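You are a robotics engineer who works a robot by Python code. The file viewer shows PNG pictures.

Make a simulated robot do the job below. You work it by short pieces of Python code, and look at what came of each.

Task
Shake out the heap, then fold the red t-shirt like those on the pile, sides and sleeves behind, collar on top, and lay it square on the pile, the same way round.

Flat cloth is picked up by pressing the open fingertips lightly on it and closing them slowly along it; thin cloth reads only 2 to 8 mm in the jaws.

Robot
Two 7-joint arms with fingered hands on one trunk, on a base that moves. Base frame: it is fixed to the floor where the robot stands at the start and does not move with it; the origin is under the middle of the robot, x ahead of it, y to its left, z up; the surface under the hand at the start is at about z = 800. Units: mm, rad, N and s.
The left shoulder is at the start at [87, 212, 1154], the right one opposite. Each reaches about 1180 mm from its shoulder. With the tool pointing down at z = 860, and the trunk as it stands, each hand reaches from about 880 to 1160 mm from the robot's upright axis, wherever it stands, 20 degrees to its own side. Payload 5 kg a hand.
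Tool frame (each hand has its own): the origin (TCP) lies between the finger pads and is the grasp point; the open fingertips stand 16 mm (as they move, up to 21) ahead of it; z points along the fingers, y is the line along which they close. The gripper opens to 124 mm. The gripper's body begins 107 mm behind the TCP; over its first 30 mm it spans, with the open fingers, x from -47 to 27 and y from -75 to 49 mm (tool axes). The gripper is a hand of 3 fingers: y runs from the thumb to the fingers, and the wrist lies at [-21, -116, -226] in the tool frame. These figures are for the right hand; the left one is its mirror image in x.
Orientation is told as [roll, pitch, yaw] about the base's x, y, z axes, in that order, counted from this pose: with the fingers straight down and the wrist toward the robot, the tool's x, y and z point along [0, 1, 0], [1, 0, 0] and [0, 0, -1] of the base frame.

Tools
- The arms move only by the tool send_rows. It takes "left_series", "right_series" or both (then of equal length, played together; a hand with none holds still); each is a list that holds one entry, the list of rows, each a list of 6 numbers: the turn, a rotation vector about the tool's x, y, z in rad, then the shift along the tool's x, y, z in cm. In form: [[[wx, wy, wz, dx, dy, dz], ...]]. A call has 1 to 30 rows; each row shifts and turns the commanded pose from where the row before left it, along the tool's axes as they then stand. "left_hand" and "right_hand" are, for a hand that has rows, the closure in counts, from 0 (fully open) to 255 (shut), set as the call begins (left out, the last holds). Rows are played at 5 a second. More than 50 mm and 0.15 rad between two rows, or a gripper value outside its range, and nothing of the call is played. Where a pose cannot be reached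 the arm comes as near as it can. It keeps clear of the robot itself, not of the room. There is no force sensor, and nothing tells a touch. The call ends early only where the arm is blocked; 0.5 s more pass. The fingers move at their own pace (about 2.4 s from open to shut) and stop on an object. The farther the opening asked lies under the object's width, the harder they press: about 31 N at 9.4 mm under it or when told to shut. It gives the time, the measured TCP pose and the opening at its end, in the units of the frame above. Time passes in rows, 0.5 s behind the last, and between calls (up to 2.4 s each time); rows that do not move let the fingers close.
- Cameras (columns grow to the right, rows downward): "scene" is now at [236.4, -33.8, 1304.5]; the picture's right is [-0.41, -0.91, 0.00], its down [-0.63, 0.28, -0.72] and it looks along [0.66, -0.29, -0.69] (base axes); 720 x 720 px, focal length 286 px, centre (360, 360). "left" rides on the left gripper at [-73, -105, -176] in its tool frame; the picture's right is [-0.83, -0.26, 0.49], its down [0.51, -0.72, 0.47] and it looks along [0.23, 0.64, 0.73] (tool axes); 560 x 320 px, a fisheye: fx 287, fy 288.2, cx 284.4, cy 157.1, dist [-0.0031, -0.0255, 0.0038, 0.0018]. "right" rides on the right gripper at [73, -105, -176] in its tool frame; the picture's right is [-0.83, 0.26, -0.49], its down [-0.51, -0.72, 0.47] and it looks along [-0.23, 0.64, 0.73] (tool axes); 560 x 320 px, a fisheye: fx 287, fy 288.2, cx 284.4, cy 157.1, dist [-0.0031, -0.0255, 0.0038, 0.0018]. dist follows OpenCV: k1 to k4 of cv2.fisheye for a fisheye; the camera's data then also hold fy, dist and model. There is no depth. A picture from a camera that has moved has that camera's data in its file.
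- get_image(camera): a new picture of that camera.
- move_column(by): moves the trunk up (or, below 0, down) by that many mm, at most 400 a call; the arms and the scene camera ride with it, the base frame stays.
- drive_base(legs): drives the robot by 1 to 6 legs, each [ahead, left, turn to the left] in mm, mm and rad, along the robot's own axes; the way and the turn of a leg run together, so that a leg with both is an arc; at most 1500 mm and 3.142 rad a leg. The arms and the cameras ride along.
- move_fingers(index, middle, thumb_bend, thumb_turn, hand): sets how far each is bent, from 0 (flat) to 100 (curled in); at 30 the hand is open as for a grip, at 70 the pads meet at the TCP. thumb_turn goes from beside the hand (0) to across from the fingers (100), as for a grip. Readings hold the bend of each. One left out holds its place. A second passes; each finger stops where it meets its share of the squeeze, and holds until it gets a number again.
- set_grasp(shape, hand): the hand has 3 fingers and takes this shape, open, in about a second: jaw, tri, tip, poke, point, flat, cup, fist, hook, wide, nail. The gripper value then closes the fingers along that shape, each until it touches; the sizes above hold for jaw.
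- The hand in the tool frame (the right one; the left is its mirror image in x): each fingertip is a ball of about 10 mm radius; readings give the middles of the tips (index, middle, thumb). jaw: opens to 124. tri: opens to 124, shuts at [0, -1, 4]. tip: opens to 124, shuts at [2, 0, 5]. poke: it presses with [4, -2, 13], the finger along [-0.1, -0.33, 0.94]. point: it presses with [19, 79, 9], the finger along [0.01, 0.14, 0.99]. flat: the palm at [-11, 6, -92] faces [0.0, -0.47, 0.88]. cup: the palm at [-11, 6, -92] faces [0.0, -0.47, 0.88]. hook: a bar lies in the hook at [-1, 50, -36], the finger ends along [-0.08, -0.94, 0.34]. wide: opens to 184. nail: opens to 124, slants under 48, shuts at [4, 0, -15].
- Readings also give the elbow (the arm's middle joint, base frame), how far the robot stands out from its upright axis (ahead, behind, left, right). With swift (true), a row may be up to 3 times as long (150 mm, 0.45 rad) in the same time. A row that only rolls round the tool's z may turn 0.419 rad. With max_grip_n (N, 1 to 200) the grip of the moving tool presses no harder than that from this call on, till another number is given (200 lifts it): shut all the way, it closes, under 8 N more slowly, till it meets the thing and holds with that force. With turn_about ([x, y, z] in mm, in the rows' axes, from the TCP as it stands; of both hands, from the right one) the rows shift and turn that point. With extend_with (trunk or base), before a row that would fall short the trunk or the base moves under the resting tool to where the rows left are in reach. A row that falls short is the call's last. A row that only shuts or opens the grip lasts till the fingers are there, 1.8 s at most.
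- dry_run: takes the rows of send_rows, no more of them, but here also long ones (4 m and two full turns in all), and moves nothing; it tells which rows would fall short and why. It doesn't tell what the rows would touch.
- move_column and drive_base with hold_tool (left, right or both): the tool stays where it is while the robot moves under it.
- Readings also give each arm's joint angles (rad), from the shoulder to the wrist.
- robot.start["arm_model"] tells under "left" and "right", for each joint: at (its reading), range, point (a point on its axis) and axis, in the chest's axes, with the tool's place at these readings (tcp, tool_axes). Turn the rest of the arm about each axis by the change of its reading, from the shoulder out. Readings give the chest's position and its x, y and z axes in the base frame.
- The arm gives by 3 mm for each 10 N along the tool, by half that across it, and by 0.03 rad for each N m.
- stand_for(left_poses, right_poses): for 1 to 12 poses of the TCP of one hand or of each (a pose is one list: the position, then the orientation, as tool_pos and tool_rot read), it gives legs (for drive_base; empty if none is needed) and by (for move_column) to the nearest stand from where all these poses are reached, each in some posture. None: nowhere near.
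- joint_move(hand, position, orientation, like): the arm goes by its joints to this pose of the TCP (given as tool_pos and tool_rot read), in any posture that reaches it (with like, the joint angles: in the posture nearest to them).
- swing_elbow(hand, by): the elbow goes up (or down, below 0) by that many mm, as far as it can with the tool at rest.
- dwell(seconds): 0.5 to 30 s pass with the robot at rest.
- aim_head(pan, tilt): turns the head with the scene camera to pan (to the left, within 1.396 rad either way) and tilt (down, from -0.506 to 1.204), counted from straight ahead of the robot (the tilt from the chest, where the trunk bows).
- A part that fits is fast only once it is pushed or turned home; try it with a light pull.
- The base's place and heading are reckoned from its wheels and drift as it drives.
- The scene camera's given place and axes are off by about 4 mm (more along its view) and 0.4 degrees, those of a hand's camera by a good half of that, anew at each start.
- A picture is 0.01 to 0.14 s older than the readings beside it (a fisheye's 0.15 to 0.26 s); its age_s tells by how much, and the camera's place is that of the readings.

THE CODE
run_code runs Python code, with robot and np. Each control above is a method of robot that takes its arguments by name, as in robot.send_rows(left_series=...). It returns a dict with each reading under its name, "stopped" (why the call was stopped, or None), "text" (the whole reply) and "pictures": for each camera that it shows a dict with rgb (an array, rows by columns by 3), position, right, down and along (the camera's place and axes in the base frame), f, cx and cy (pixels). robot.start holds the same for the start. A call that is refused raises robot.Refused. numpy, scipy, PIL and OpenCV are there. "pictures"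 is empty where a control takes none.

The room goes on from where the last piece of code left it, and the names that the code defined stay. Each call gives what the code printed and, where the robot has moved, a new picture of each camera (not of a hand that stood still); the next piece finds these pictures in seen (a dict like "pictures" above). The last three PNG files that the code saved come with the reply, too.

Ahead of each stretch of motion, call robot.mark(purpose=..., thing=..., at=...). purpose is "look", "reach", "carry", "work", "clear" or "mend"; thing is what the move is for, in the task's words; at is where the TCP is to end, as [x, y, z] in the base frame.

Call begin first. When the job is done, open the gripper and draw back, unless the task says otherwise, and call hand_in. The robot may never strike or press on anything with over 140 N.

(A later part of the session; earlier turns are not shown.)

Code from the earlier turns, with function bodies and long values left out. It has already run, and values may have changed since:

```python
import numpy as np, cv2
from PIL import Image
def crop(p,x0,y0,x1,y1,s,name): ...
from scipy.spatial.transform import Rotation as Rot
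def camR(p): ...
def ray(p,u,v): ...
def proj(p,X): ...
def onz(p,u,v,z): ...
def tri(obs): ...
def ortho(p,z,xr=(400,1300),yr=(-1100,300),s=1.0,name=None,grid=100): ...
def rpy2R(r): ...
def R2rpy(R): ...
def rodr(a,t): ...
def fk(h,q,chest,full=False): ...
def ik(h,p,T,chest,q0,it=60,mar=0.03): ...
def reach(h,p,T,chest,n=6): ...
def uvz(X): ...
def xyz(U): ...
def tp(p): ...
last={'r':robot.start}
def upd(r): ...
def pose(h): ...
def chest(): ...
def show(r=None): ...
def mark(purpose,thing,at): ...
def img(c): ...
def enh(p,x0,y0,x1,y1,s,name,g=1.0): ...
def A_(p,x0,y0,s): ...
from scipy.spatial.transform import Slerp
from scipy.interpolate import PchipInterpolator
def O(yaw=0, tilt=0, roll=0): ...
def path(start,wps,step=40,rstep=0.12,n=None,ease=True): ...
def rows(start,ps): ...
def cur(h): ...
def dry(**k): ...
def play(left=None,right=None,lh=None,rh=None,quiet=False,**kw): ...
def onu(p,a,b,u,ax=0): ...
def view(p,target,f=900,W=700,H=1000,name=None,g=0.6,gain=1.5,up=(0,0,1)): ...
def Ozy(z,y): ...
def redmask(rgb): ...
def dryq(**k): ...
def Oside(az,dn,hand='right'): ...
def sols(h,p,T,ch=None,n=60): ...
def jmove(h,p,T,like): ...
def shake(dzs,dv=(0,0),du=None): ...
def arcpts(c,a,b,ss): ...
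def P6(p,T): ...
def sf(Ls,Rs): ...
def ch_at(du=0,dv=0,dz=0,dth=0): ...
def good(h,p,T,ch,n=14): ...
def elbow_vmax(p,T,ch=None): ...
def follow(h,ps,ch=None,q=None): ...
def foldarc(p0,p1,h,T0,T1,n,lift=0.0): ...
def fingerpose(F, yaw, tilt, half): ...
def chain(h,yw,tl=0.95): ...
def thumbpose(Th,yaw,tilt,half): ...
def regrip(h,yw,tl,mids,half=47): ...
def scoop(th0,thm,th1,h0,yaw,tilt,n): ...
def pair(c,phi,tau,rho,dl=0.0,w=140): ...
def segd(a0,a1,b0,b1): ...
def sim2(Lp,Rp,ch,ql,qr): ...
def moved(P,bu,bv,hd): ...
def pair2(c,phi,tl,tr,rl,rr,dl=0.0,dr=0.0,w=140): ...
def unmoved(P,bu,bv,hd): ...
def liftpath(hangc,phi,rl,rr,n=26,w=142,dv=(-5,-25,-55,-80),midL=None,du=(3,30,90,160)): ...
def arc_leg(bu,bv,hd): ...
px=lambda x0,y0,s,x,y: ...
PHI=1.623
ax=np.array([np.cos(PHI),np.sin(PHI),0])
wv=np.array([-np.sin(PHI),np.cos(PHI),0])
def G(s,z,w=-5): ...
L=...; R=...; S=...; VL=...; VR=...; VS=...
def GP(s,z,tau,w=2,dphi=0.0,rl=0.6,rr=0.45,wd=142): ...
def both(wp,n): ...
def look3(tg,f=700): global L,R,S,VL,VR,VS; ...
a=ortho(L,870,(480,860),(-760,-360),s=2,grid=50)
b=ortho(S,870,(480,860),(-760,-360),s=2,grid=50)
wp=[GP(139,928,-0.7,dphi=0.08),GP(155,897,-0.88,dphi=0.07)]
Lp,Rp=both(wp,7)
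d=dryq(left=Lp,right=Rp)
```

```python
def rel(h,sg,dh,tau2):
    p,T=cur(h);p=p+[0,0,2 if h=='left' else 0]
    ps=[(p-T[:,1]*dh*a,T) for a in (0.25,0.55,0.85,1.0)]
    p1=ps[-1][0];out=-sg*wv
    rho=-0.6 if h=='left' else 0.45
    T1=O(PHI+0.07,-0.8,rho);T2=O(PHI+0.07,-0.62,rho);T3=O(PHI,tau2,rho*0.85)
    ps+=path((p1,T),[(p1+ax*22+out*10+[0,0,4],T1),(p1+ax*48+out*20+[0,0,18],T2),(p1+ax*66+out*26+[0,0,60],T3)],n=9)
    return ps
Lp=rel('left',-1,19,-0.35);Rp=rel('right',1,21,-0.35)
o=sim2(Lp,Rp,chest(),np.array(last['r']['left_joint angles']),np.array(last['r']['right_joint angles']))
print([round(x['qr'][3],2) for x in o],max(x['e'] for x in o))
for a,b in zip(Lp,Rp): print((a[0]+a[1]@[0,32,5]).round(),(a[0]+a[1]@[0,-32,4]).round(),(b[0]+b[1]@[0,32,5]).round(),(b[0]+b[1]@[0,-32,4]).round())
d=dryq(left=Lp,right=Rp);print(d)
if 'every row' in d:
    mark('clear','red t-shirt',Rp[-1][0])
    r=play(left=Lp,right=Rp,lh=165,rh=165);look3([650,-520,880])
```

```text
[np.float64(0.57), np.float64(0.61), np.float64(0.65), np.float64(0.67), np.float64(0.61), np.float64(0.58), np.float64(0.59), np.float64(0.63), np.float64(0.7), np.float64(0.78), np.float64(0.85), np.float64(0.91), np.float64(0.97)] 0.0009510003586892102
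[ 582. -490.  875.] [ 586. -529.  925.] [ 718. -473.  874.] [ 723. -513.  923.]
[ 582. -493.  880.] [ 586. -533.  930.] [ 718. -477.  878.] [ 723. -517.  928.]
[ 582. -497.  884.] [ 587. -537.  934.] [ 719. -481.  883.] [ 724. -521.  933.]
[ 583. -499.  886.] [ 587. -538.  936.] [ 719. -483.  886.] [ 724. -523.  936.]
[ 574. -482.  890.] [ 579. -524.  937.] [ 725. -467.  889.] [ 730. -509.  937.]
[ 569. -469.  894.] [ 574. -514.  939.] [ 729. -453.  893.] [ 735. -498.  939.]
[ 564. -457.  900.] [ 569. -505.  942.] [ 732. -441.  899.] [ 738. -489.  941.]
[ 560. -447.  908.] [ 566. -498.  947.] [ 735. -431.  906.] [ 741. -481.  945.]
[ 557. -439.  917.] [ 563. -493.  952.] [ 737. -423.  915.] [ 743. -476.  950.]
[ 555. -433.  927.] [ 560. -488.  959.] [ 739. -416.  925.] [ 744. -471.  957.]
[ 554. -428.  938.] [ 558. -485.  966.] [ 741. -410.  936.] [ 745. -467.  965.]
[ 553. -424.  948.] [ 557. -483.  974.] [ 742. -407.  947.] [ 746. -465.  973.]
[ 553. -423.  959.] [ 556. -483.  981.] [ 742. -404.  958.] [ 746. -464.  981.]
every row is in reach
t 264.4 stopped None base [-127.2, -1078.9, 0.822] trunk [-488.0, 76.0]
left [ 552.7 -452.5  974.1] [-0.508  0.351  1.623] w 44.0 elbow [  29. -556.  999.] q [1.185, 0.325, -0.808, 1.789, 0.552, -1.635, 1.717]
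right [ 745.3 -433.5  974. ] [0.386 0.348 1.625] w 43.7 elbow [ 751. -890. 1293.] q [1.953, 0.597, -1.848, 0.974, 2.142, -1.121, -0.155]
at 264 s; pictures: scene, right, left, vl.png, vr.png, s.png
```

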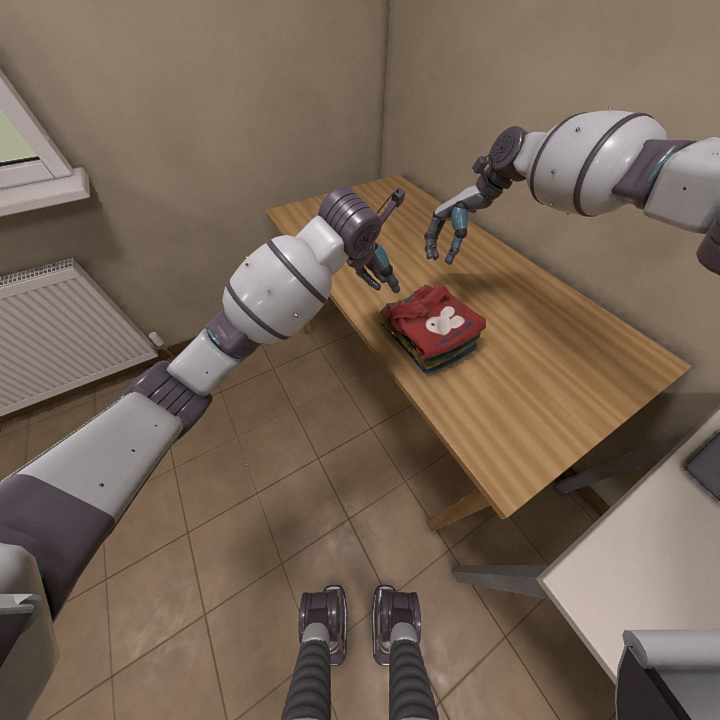

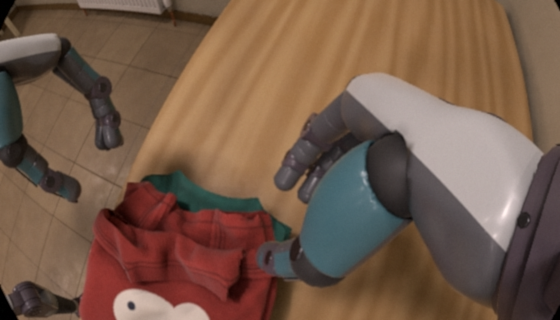

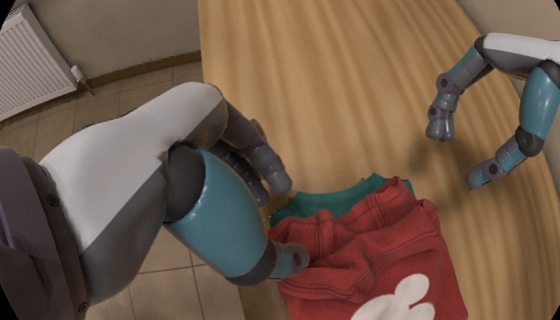

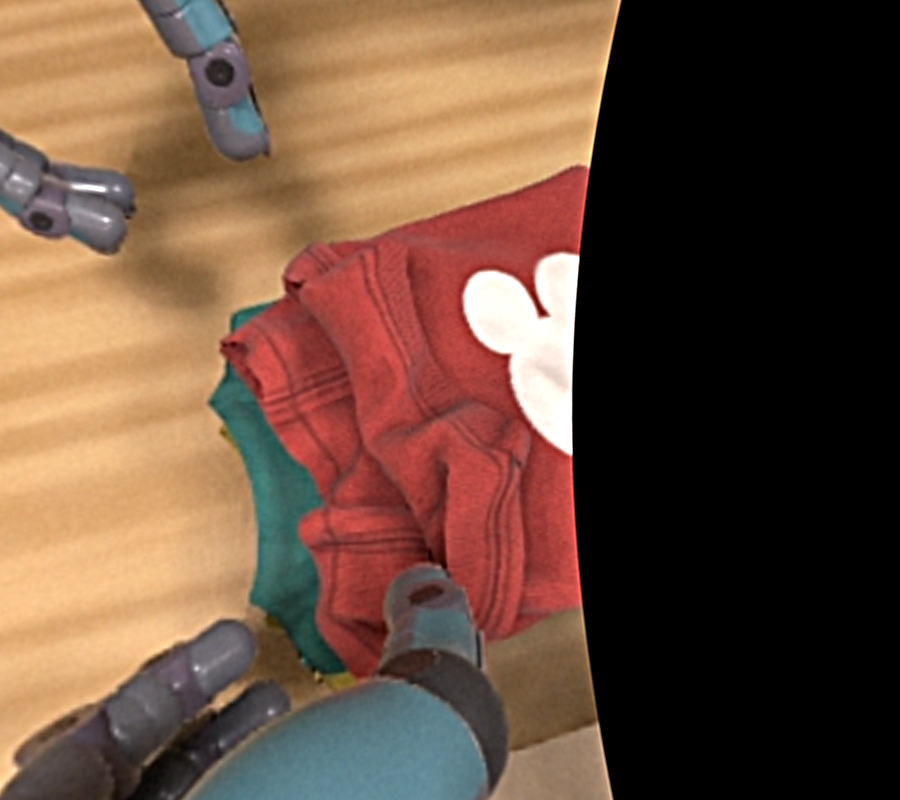

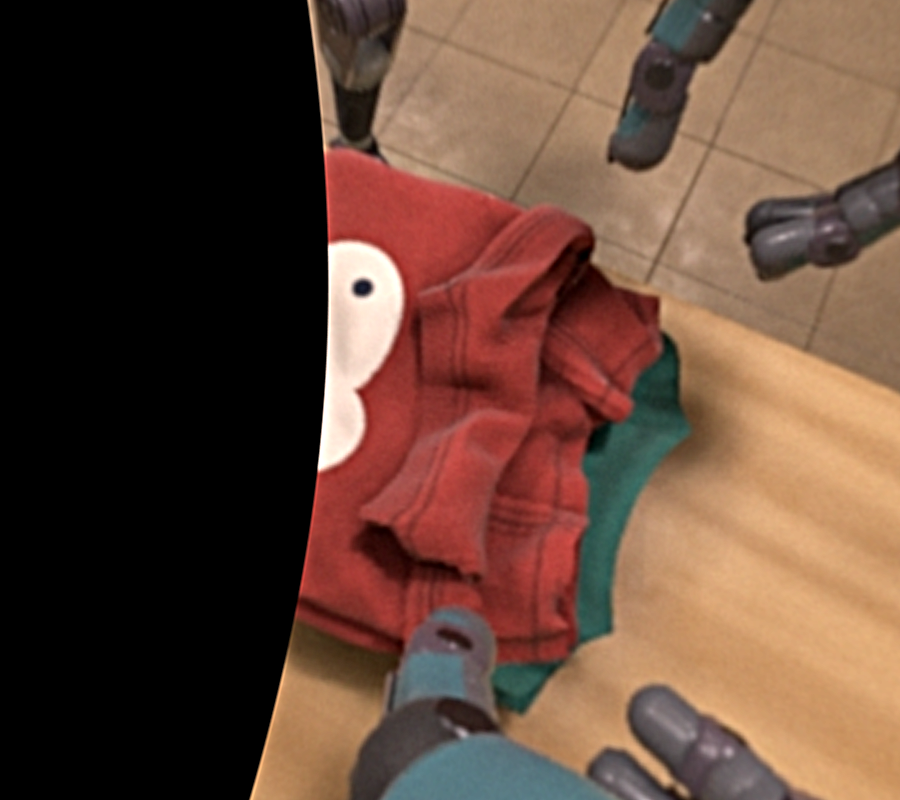

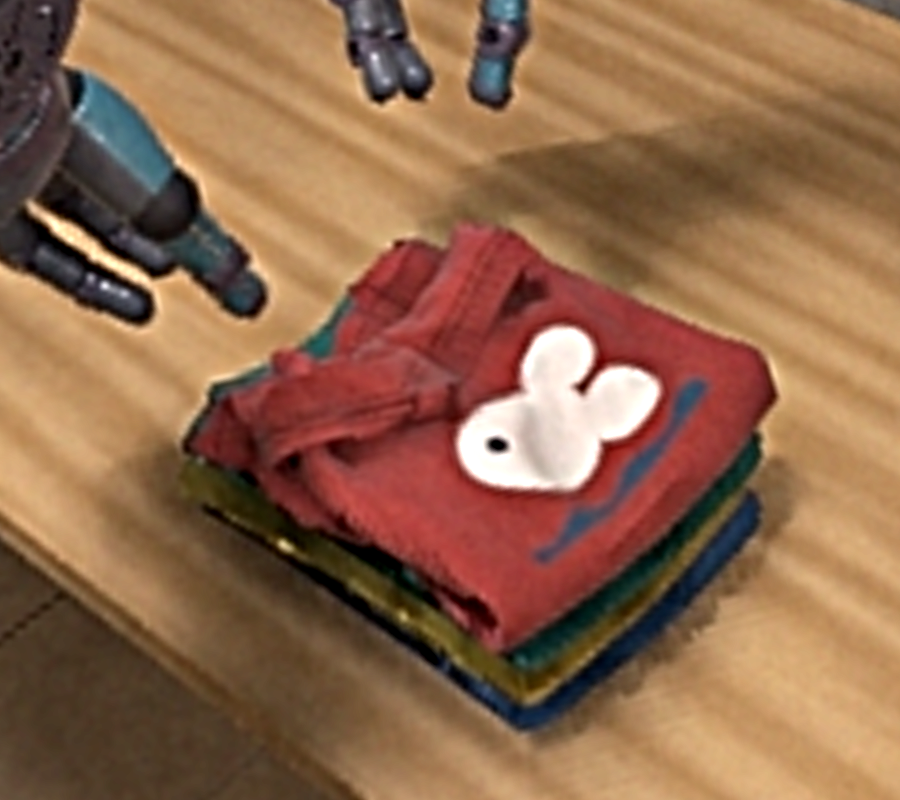

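```python
S25,L26,R26=S,L,R
print('near tip',tri([(VL,527,447),(VR,420,293)]),tri([(VS,457,392),(VL,527,447),(VR,420,293)]))
print('far tip',tri([(VL,404,248),(VR,364,512)]),tri([(VS,530,250),(VL,404,248),(VR,364,512)]))
print('near seam x',tri([(VL,516,460),(VR,452,283)]),'far seam x',tri([(VL,372,247),(VR,405,535)]))
print('near fold corner',tri([(VS,258,440),(VR,592,235)]),'far fold corner',tri([(VL,300,287),(VR,481,573)]))
print('hem far',tri([(VL,224,345),(VR,575,650)]),'hem near',tri([(VS,190,447),(VR,658,298)]),'hem mid',tri([(VL,302,528),(VR,630,412)]))
print('eye',tri([(VS,497,444),(VR,362,288)]))
a=ortho(L,885,(500,800),(-680,-380),s=2.4,grid=50);b=ortho(R,885,(500,800),(-680,-380),s=2.4,grid=50)
Image.fromarray(np.clip(np.hstack([a,b])*1.3,0,255).astype(np.uint8)).save('o.png')
VL2=view(L,[650,-490,890],f=1300,W=900,H=1000,name='vl.png',gain=1.4);VR2=view(R,[650,-490,890],f=1300,W=900,H=1000,name='vr.png',gain=1.4)
```

```text
near tip (array([ 614.8, -550. ,  895.5]), [np.float64(4.9), np.float64(4.9)]) (array([ 619.5, -546. ,  915.2]), [np.float64(7.6), np.float64(11.5), np.float64(5.3)])
far tip (array([ 717.1, -519. ,  912.4]), [np.float64(2.9), np.float64(2.9)]) (array([ 714.5, -515.5,  926.4]), [np.float64(4.5), np.float64(6.2), np.float64(5.6)])
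near seam x (array([ 607.5, -539.6,  904.5]), [np.float64(2.5), np.float64(2.5)]) far seam x (array([ 717.9, -502.2,  916.9]), [np.float64(0.5), np.float64(0.5)])
near fold corner (array([ 553.4, -494.9,  906.1]), [np.float64(2.2), np.float64(2.2)]) far fold corner (array([ 714.8, -467.7,  903.4]), [np.float64(2.8), np.float64(2.8)])
hem far (array([ 719.7, -417.5,  857.8]), [np.float64(1.2), np.float64(1.2)]) hem near (array([ 548.4, -452.3,  875. ]), [np.float64(4.1), np.float64(4.1)]) hem mid (array([ 611.1, -441.4,  870.8]), [np.float64(1.9), np.float64(1.9)])
eye (array([ 627. , -574.4,  904.2]), [np.float64(3.3), np.float64(3.3)])
at 264 s; pictures: o.png, vl.png, vr.png
```

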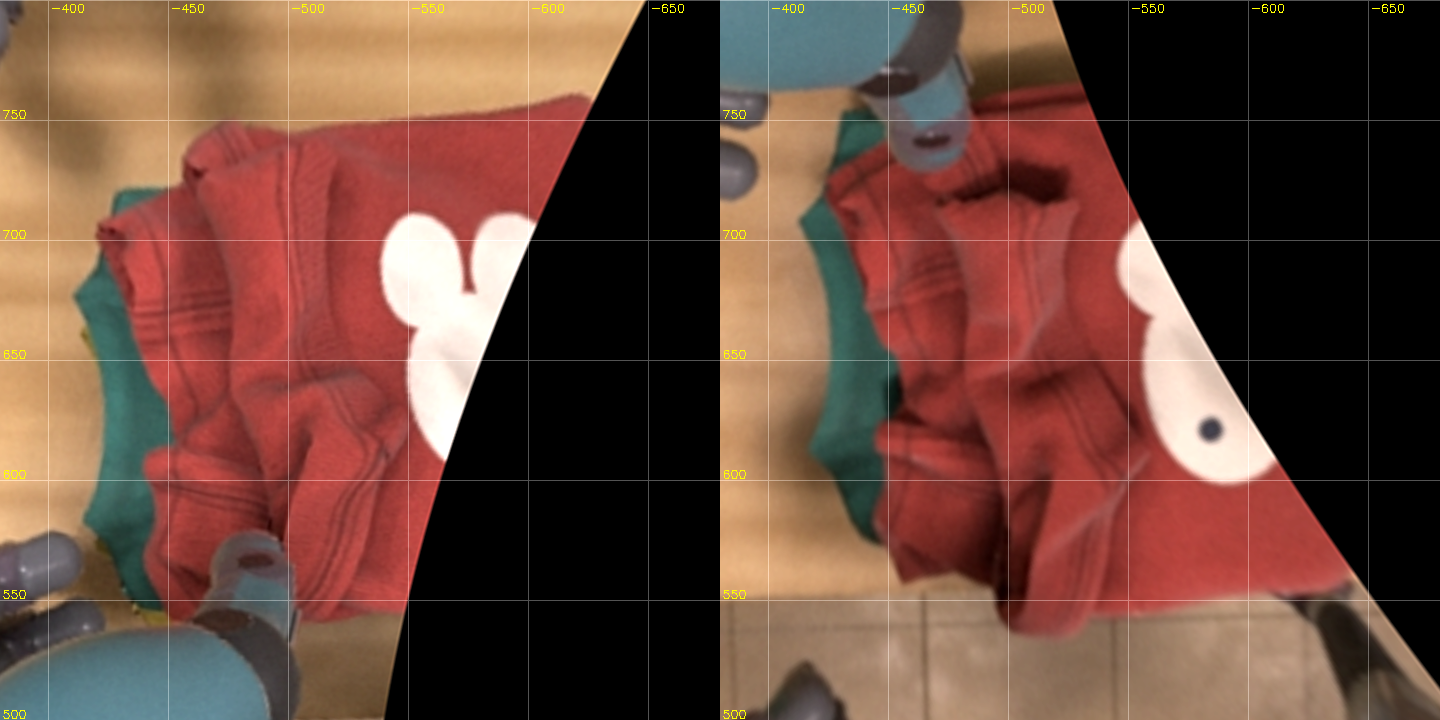

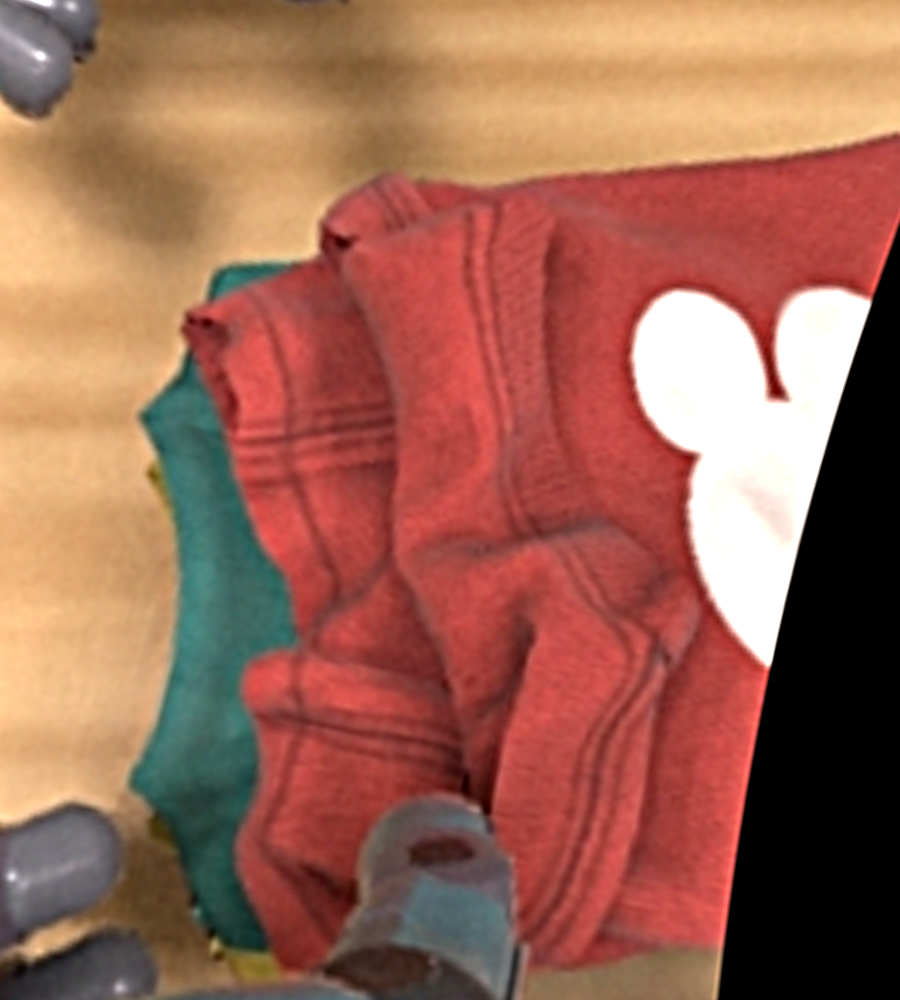

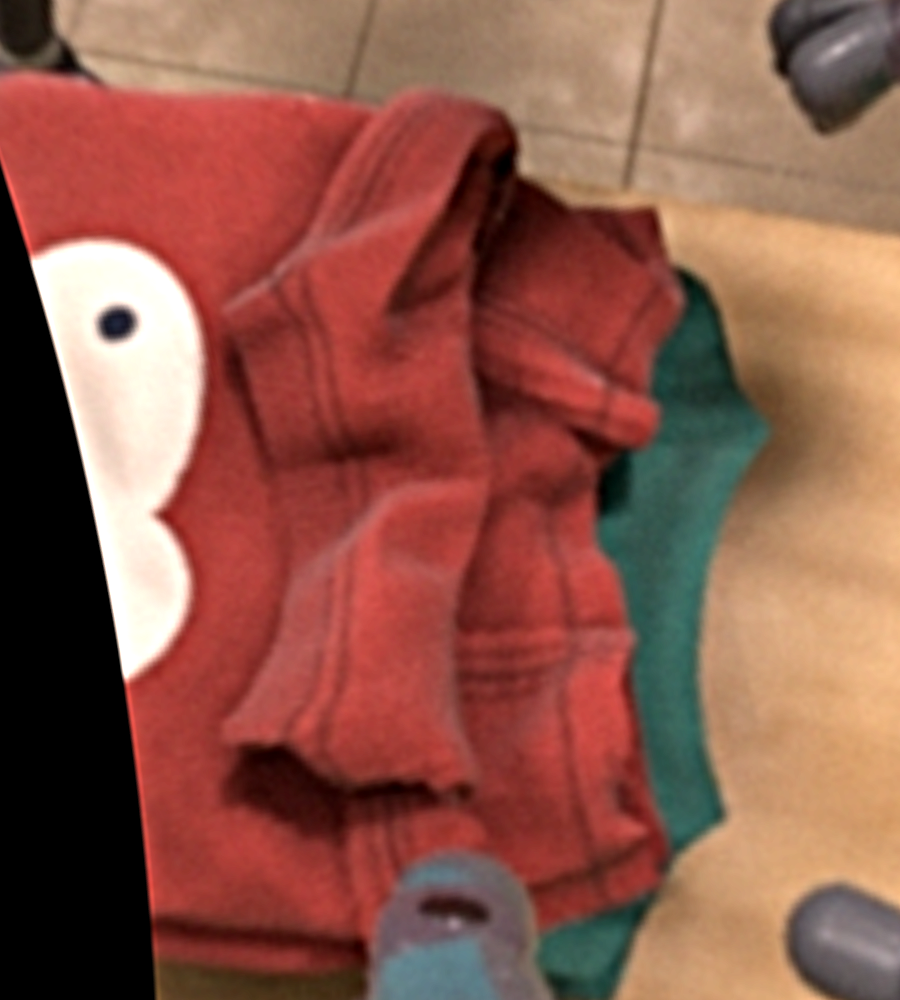

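```python
print('junction',tri([(VL2,695,455),(VR2,160,513)]),'neck kink',tri([(VL2,530,535),(VR2,355,462)]))
def tp2(Th,T,half): return np.array(Th,float)-T@[0,-half,4],T
ql0=np.array(last['r']['left_joint angles']);qr0=np.array(last['r']['right_joint angles'])
for yl,tl,rl,yr,tr,rr in [(1.3,0.45,0.45,1.65,0.45,0.4),(1.1,0.5,0.3,1.7,0.5,0.35),(1.1,0.7,0.25,1.7,0.7,0.35),(1.2,0.6,0.35,1.8,0.6,0.3)]:
    a=tp2([603,-566,925],O(yl,tl,-rl),30);b=tp2([712,-545,925],O(yr,tr,rr),30)
    a2=tp2([612,-545,903],O(yl,tl,-rl),20);b2=tp2([708,-515,903],O(yr,tr,rr),20)
    a3=(np.array([603,-432,890.]),O(yl+0.2,-0.55,-rl-0.1));b3=(np.array([702,-422,890.]),O(yr-0.05,-0.55,rr+0.1))
    Lp=path(cur('left'),[a,a2],n=12)+path(a2,[a3],n=10);Rp=path(cur('right'),[b,b2],n=12)+path(b2,[b3],n=10)
    o=sim2(Lp,Rp,chest(),ql0,qr0)
    print('e %.3f ml %.2f mr %.2f cam %d'%(max(x['e'] for x in o),min(x['ml'] for x in o),min(x['mr'] for x in o),min(x['cam'] for x in o)),o[11]['ql'].round(2),o[11]['El'].round(),o[11]['Wl'].round(),o[11]['qr'].round(2),o[11]['Wr'].round(),o[-1]['qr'].round(2),dryq(left=Lp,right=Rp))
```

```text
junction (array([ 666. , -556.9,  879.9]), [np.float64(3.2), np.float64(3.2)]) neck kink (array([ 643.3, -512.8,  883.5]), [np.float64(2.9), np.float64(2.9)])
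e 0.000 ml 0.38 mr 0.40 cam 148 [ 1.17  0.34 -1.29  1.88 -0.24 -1.33  1.71] [  25. -569.  984.] [ 451. -679. 1039.] [ 1.44  1.01 -1.39  1.52  2.46 -0.42 -0.89] [ 830. -680. 1044.] [ 1.86  0.41 -1.96  0.71  2.29 -1.23 -0.13] every row is in reach
e 0.000 ml 0.38 mr 0.37 cam 108 [ 1.22  0.36 -1.33  1.88 -0.19 -1.27  1.55] [  23. -555. 1000.] [ 449. -671. 1044.] [ 1.39  1.01 -1.34  1.53  2.49 -0.42 -1.  ] [ 830. -685. 1040.] [ 1.87  0.39 -1.98  0.71  2.27 -1.24 -0.18] every row is in reach
e 0.001 ml 0.38 mr 0.14 cam 99 [ 1.23  0.35 -1.44  1.87 -0.44 -1.31  1.64] [  28. -555. 1002.] [ 446. -700. 1007.] [ 1.14  0.99 -1.05  1.52  2.71 -0.46 -1.37] [ 833. -708. 1001.] [ 1.89  0.38 -2.04  0.71  2.33 -1.22 -0.2 ] every row is in reach
e 0.000 ml 0.38 mr 0.25 cam 107 [ 1.21  0.35 -1.38  1.88 -0.36 -1.32  1.67] [  26. -561.  994.] [ 449. -692. 1021.] [ 1.3   1.   -1.22  1.49  2.62 -0.5  -1.25] [ 839. -689. 1025.] [ 1.87  0.35 -1.99  0.68  2.24 -1.27 -0.29] every row is in reach
at 264 s; pictures: scene
```

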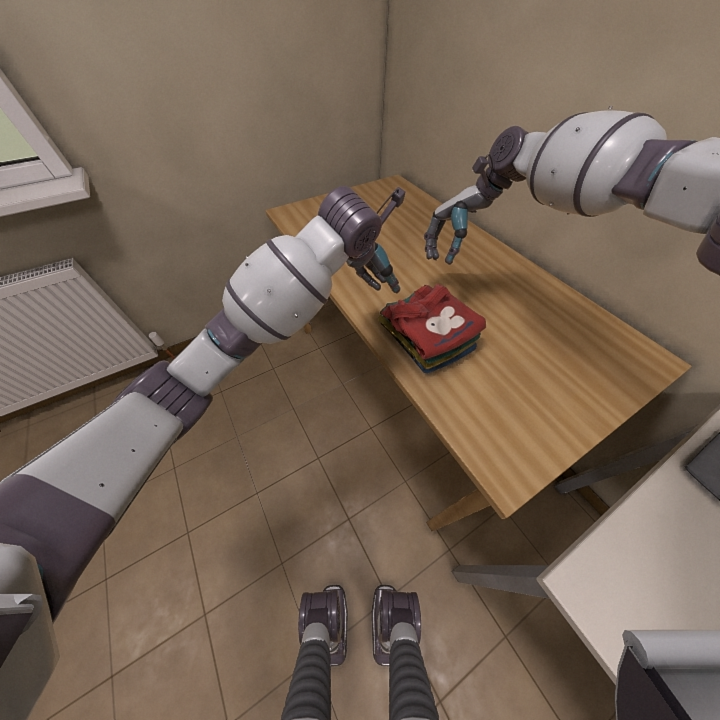

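```python
TLf=O(1.3,0.45,-0.45);TRf=O(1.66,0.42,0.42)
a=tp2([603,-574,930],TLf,32);b=tp2([712,-550,933],TRf,32)
Lp=path(cur('left'),[((cur('left')[0]+a[0])/2+[0,-8,12],Slerp([0,1],Rot.from_matrix([cur('left')[1],TLf]))(0.55).as_matrix()),a],n=11)
Rp=path(cur('right'),[((cur('right')[0]+b[0])/2+[0,-8,12],Slerp([0,1],Rot.from_matrix([cur('right')[1],TRf]))(0.55).as_matrix()),b],n=11)
d=dryq(left=Lp,right=Rp);print(d)
VLo,VRo=VL2,VR2
if 'every row' in d:
    mark('reach','collar of the red t-shirt',b[0])
    r=play(left=Lp,right=Rp);look3([660,-520,900],f=1100)
```

```text
every row is in reach
t 267.3 stopped None base [-127.3, -1078.9, 0.822] trunk [-488.0, 76.0]
left [ 608.9 -547.6  947.5] [-0.449 -0.454  1.295] w 44.0 elbow [  31. -568.  986.] q [1.178, 0.33, -1.274, 1.953, -0.22, -1.403, 1.663]
right [ 711.3 -522.4  949.8] [ 0.421 -0.421  1.66 ] w 43.7 elbow [  807. -1126.  1195.] q [1.508, 1.073, -1.431, 1.581, 2.436, -0.466, -0.805]
at 267 s; pictures: scene, right, left, vl.png, vr.png, s.png
```

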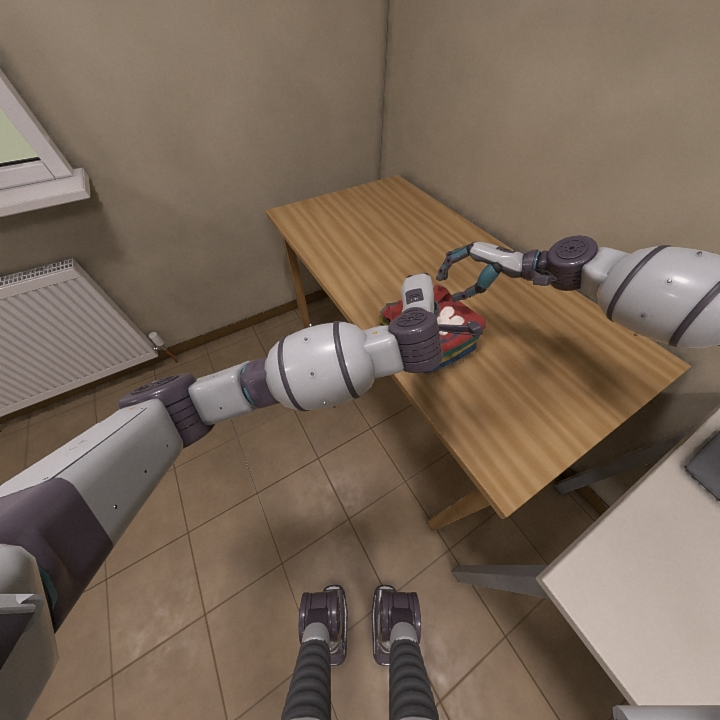

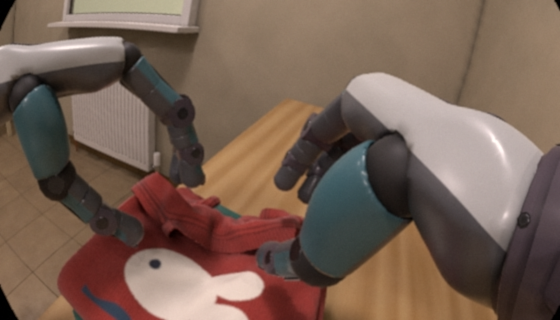

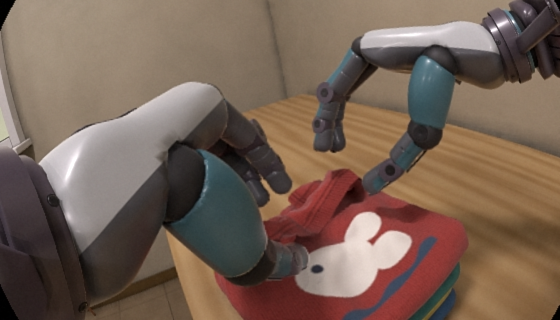

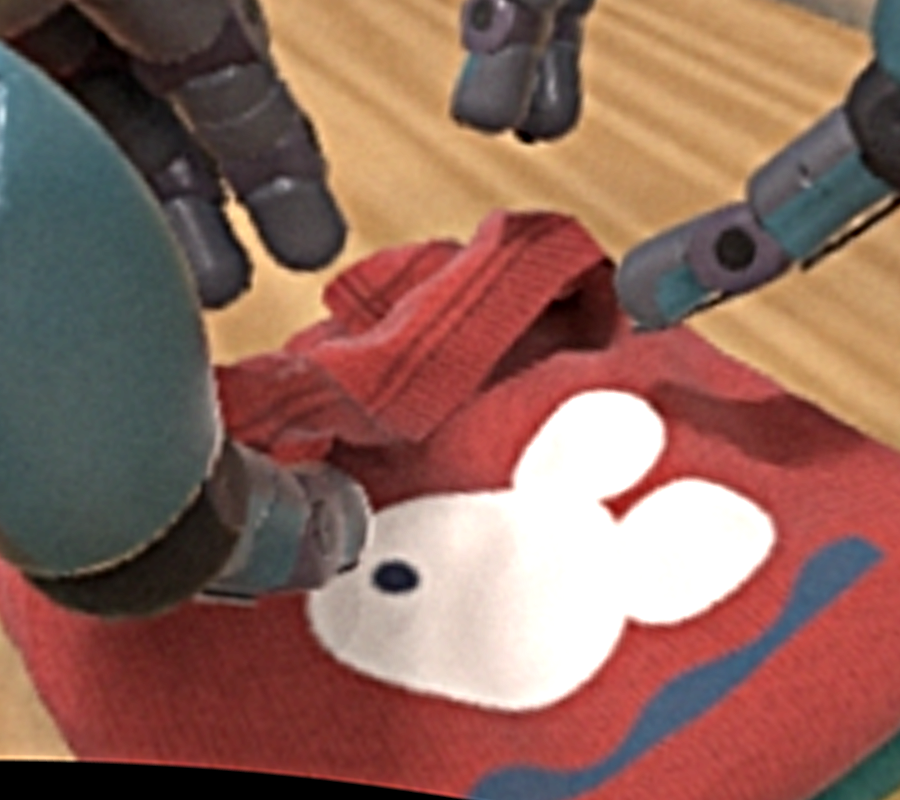

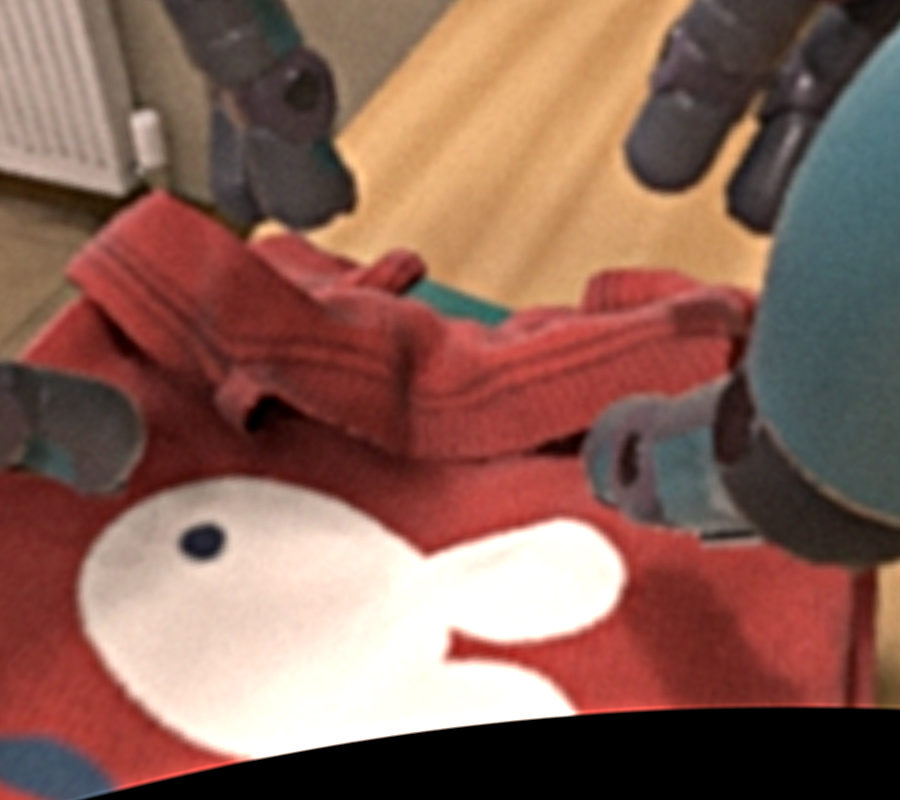

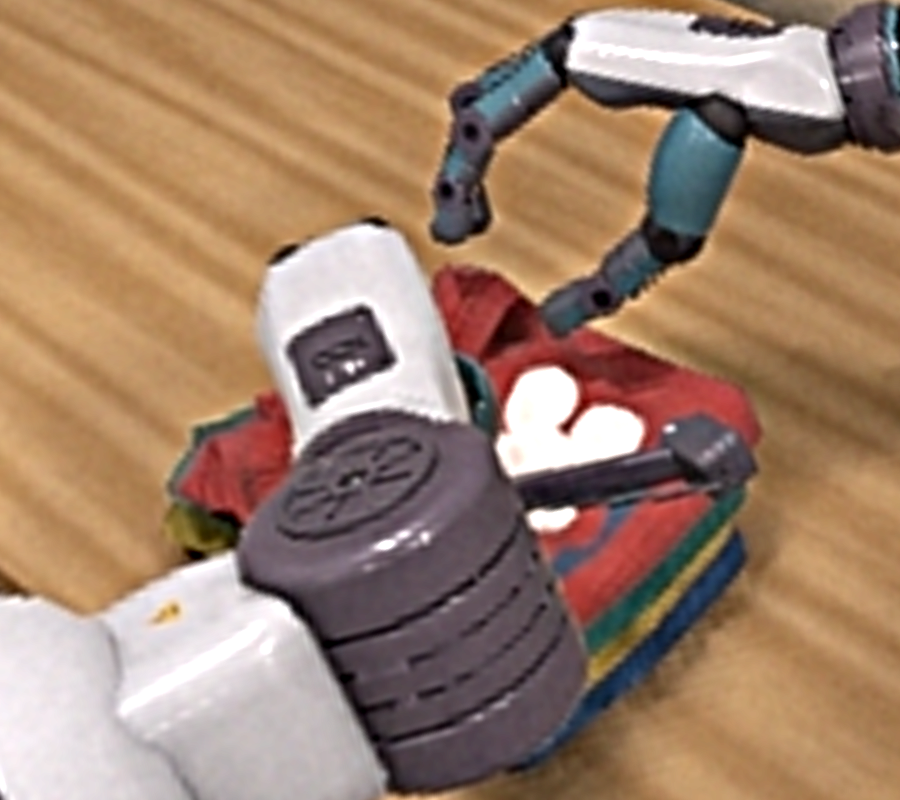

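```python
print('R eye',tri([(VRo,118,323),(VR,202,541)]),'L/R eye',tri([(VL,395,577),(VR,202,541)]))
print('R junction',tri([(VRo,160,513),(VR,425,556)]),'L junction',tri([(VLo,695,455),(VL,513,487)]))
print('L notch',tri([(VLo,772,398),(VL,607,503)]))
print('R near tip',tri([(VRo,226,314),(VR,232,385)]),tri([(VRo,232,345),(VR,248,432)]),'seam x',tri([(VRo,292,275),(VR,228,355)]))
print('R near corner',tri([(VRo,410,92),(VR,68,270)]),tri([(VRo,512,135),(VR,160,190)]))
print('R kink',tri([(VRo,268,468),(VR,412,456)]),'L kink',tri([(VLo,600,520),(VL,420,441)]))
print('L far tip',tri([(VLo,553,215),(VL,612,262)]),'seam',tri([(VLo,480,203),(VL,545,213)]))
print('R far tip',tri([(VRo,226,738),(VR,730,372)]))
print('far shoulder',tri([(VLo,385,176),(VL,455,243)]))
for h,(V_,) in (('left',(VR,)),('right',(VL,))):
    p,T=pose(h);ft=np.array(last['r'][h+'_fingertips']);W=p+ft@T.T;print(h,W.round(),proj(V_,W).round())
```

```text
R eye (array([ 627. , -578.5,  898.9]), [np.float64(0.4), np.float64(0.4)]) L/R eye (array([ 621.9, -569.4,  893.7]), [np.float64(4.9), np.float64(4.9)])
R junction (array([ 668.9, -557.4,  889. ]), [np.float64(0.4), np.float64(0.4)]) L junction (array([ 659.8, -550.8,  893.9]), [np.float64(0.5), np.float64(0.5)])
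L notch (array([ 673. , -570.3,  898.5]), [np.float64(0.7), np.float64(0.7)])
R near tip (array([ 623. , -549.4,  915.6]), [np.float64(2.6), np.float64(2.6)]) (array([ 624.9, -549.6,  902.1]), [np.float64(2.3), np.float64(2.3)]) seam x (array([ 611.2, -537.2,  912.2]), [np.float64(0.3), np.float64(0.3)])
R near corner (array([ 554.8, -522.1,  910.5]), [np.float64(0.5), np.float64(0.5)]) (array([ 566.9, -493.9,  920.1]), [np.float64(0.2), np.float64(0.2)])
R kink (array([ 654.5, -534. ,  893.1]), [np.float64(1.6), np.float64(1.6)]) L kink (array([ 645. , -526.5,  895.3]), [np.float64(2.8), np.float64(2.8)])
L far tip (array([ 710.5, -516. ,  923.9]), [np.float64(0.8), np.float64(0.8)]) seam (array([ 703.8, -497.5,  933.6]), [np.float64(2.3), np.float64(2.3)])
R far tip (array([ 721. , -519.1,  929.2]), [np.float64(0.5), np.float64(0.5)])
far shoulder (array([ 700.8, -474.7,  924.8]), [np.float64(16.3), np.float64(16.3)])
left [[ 626. -522.  961.]
 [ 607. -512.  951.]
 [ 603. -575.  930.]] [[294. 149.]
 [244. 151.]
 [ 79. 393.]]
right [[ 700. -493.  962.]
 [ 719. -488.  953.]
 [ 712. -551.  933.]] [[536. 106.]
 [585. 115.]
 [706. 295.]]
at 267 s; pictures: none, as the robot has not moved
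```

```python
def thpath(h,pts,T,n,half=32):
    return path(cur(h),[tp2(p,T,half) for p in pts],n=n,step=15)
Lp=thpath('left',[(598,-560,908),(598,-546,901),(602,-526,902),(605,-514,920)],TLf,12)
Rp=thpath('right',[(712,-540,920),(712,-527,911),(711,-513,912),(711,-503,922)],TRf,12)
d=dryq(left=Lp,right=Rp);print(d)
if 'every row' in d:
    mark('reach','collar of the red t-shirt',Rp[-1][0])
    r=play(left=Lp,right=Rp);look3([660,-510,905],f=1100)
```

```text
every row is in reach
t 270.2 stopped None base [-127.2, -1078.9, 0.822] trunk [-488.0, 76.0]
left [ 610.9 -488.4  937.8] [-0.449 -0.454  1.295] w 44.0 elbow [  16. -555. 1000.] q [1.204, 0.37, -1.246, 1.864, -0.171, -1.283, 1.665]
right [ 710.8 -476.   938.3] [ 0.422 -0.421  1.66 ] w 43.7 elbow [  800. -1078.  1184.] q [1.531, 0.972, -1.45, 1.466, 2.45, -0.476, -0.82]
at 270 s; pictures: scene, right, left, vl.png, vr.png, s.png
```

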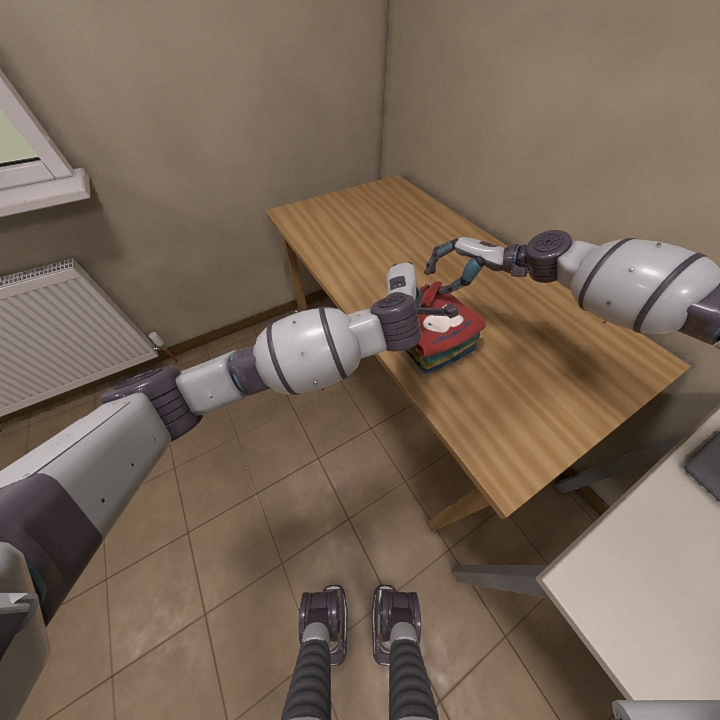

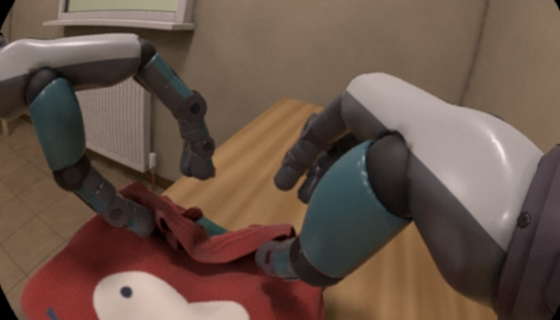

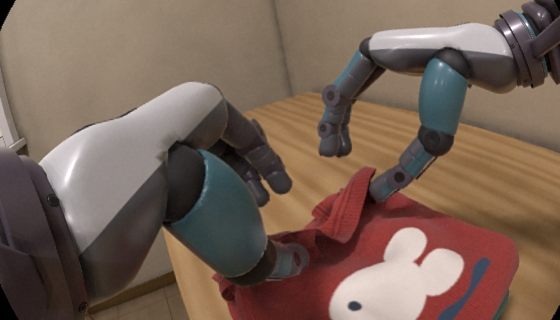

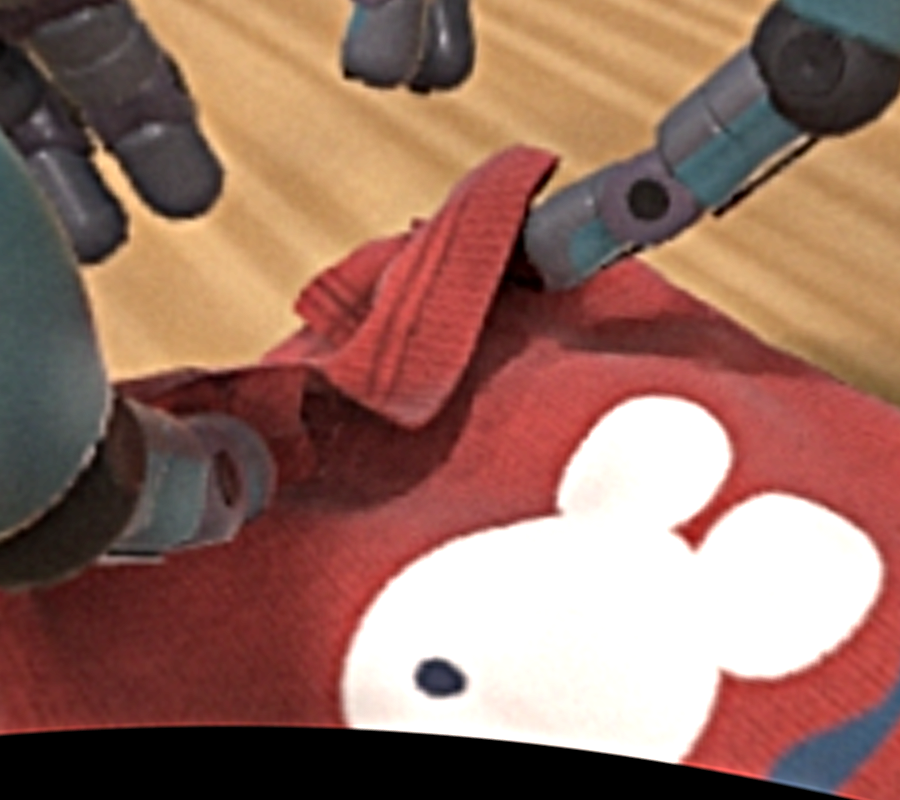

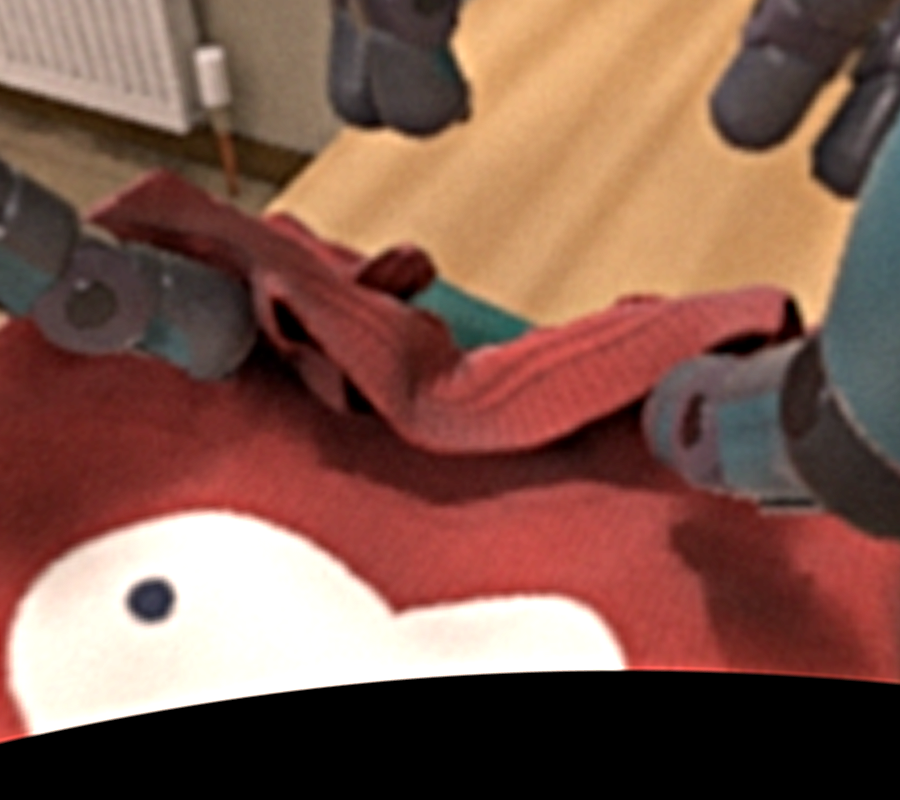

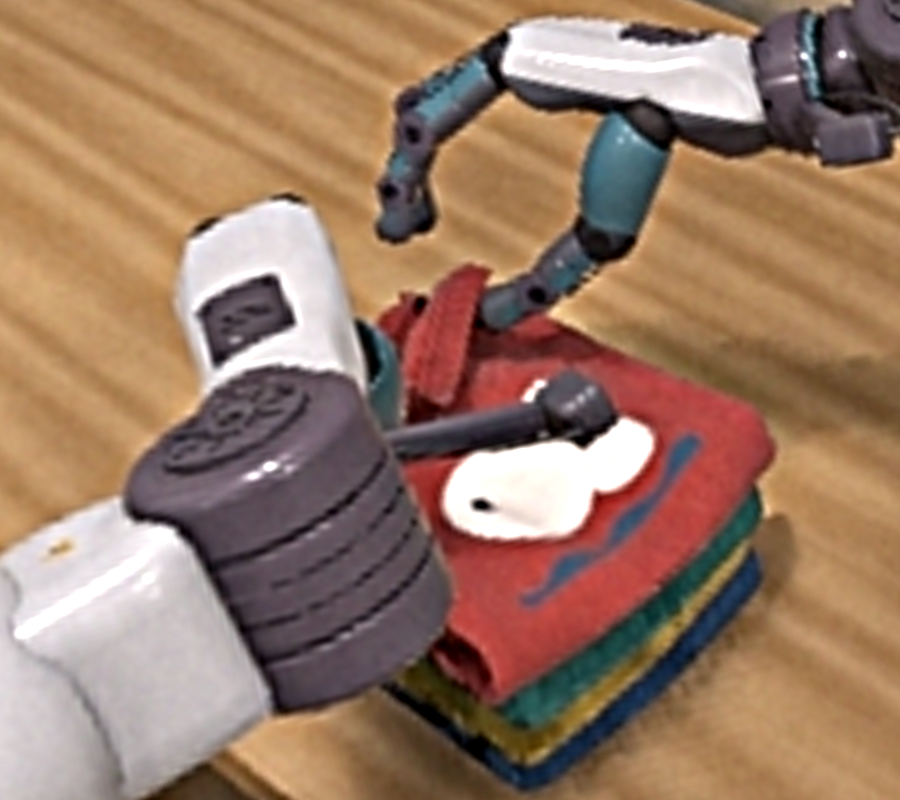

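```python
V1=view(R,[615,-505,920],f=2200,W=1000,H=800,name='vr.png',gain=1.9,g=0.8)
V2=view(L,[620,-500,920],f=2000,W=1000,H=800,name='vl.png',gain=1.7,g=0.8)
p,T=pose('left');W=p+np.array(last['r']['left_fingertips'])@T.T;print(W.round(),proj(V1,W+[9,-7,-3]).round(),proj(V2,W).round())
print(L['position'],R['position'])
```

```text
[[ 628. -463.  951.]
 [ 609. -453.  941.]
 [ 605. -516.  920.]] [[874. 106.]
 [768.  94.]
 [381. 500.]] [[436. -14.]
 [263.  54.]
 [425. 526.]]
[ 552.75020973 -657.25201836 1063.5       ] [ 730.87117345 -649.38485339 1068.4       ]
at 270 s; pictures: vr.png, vl.png
```

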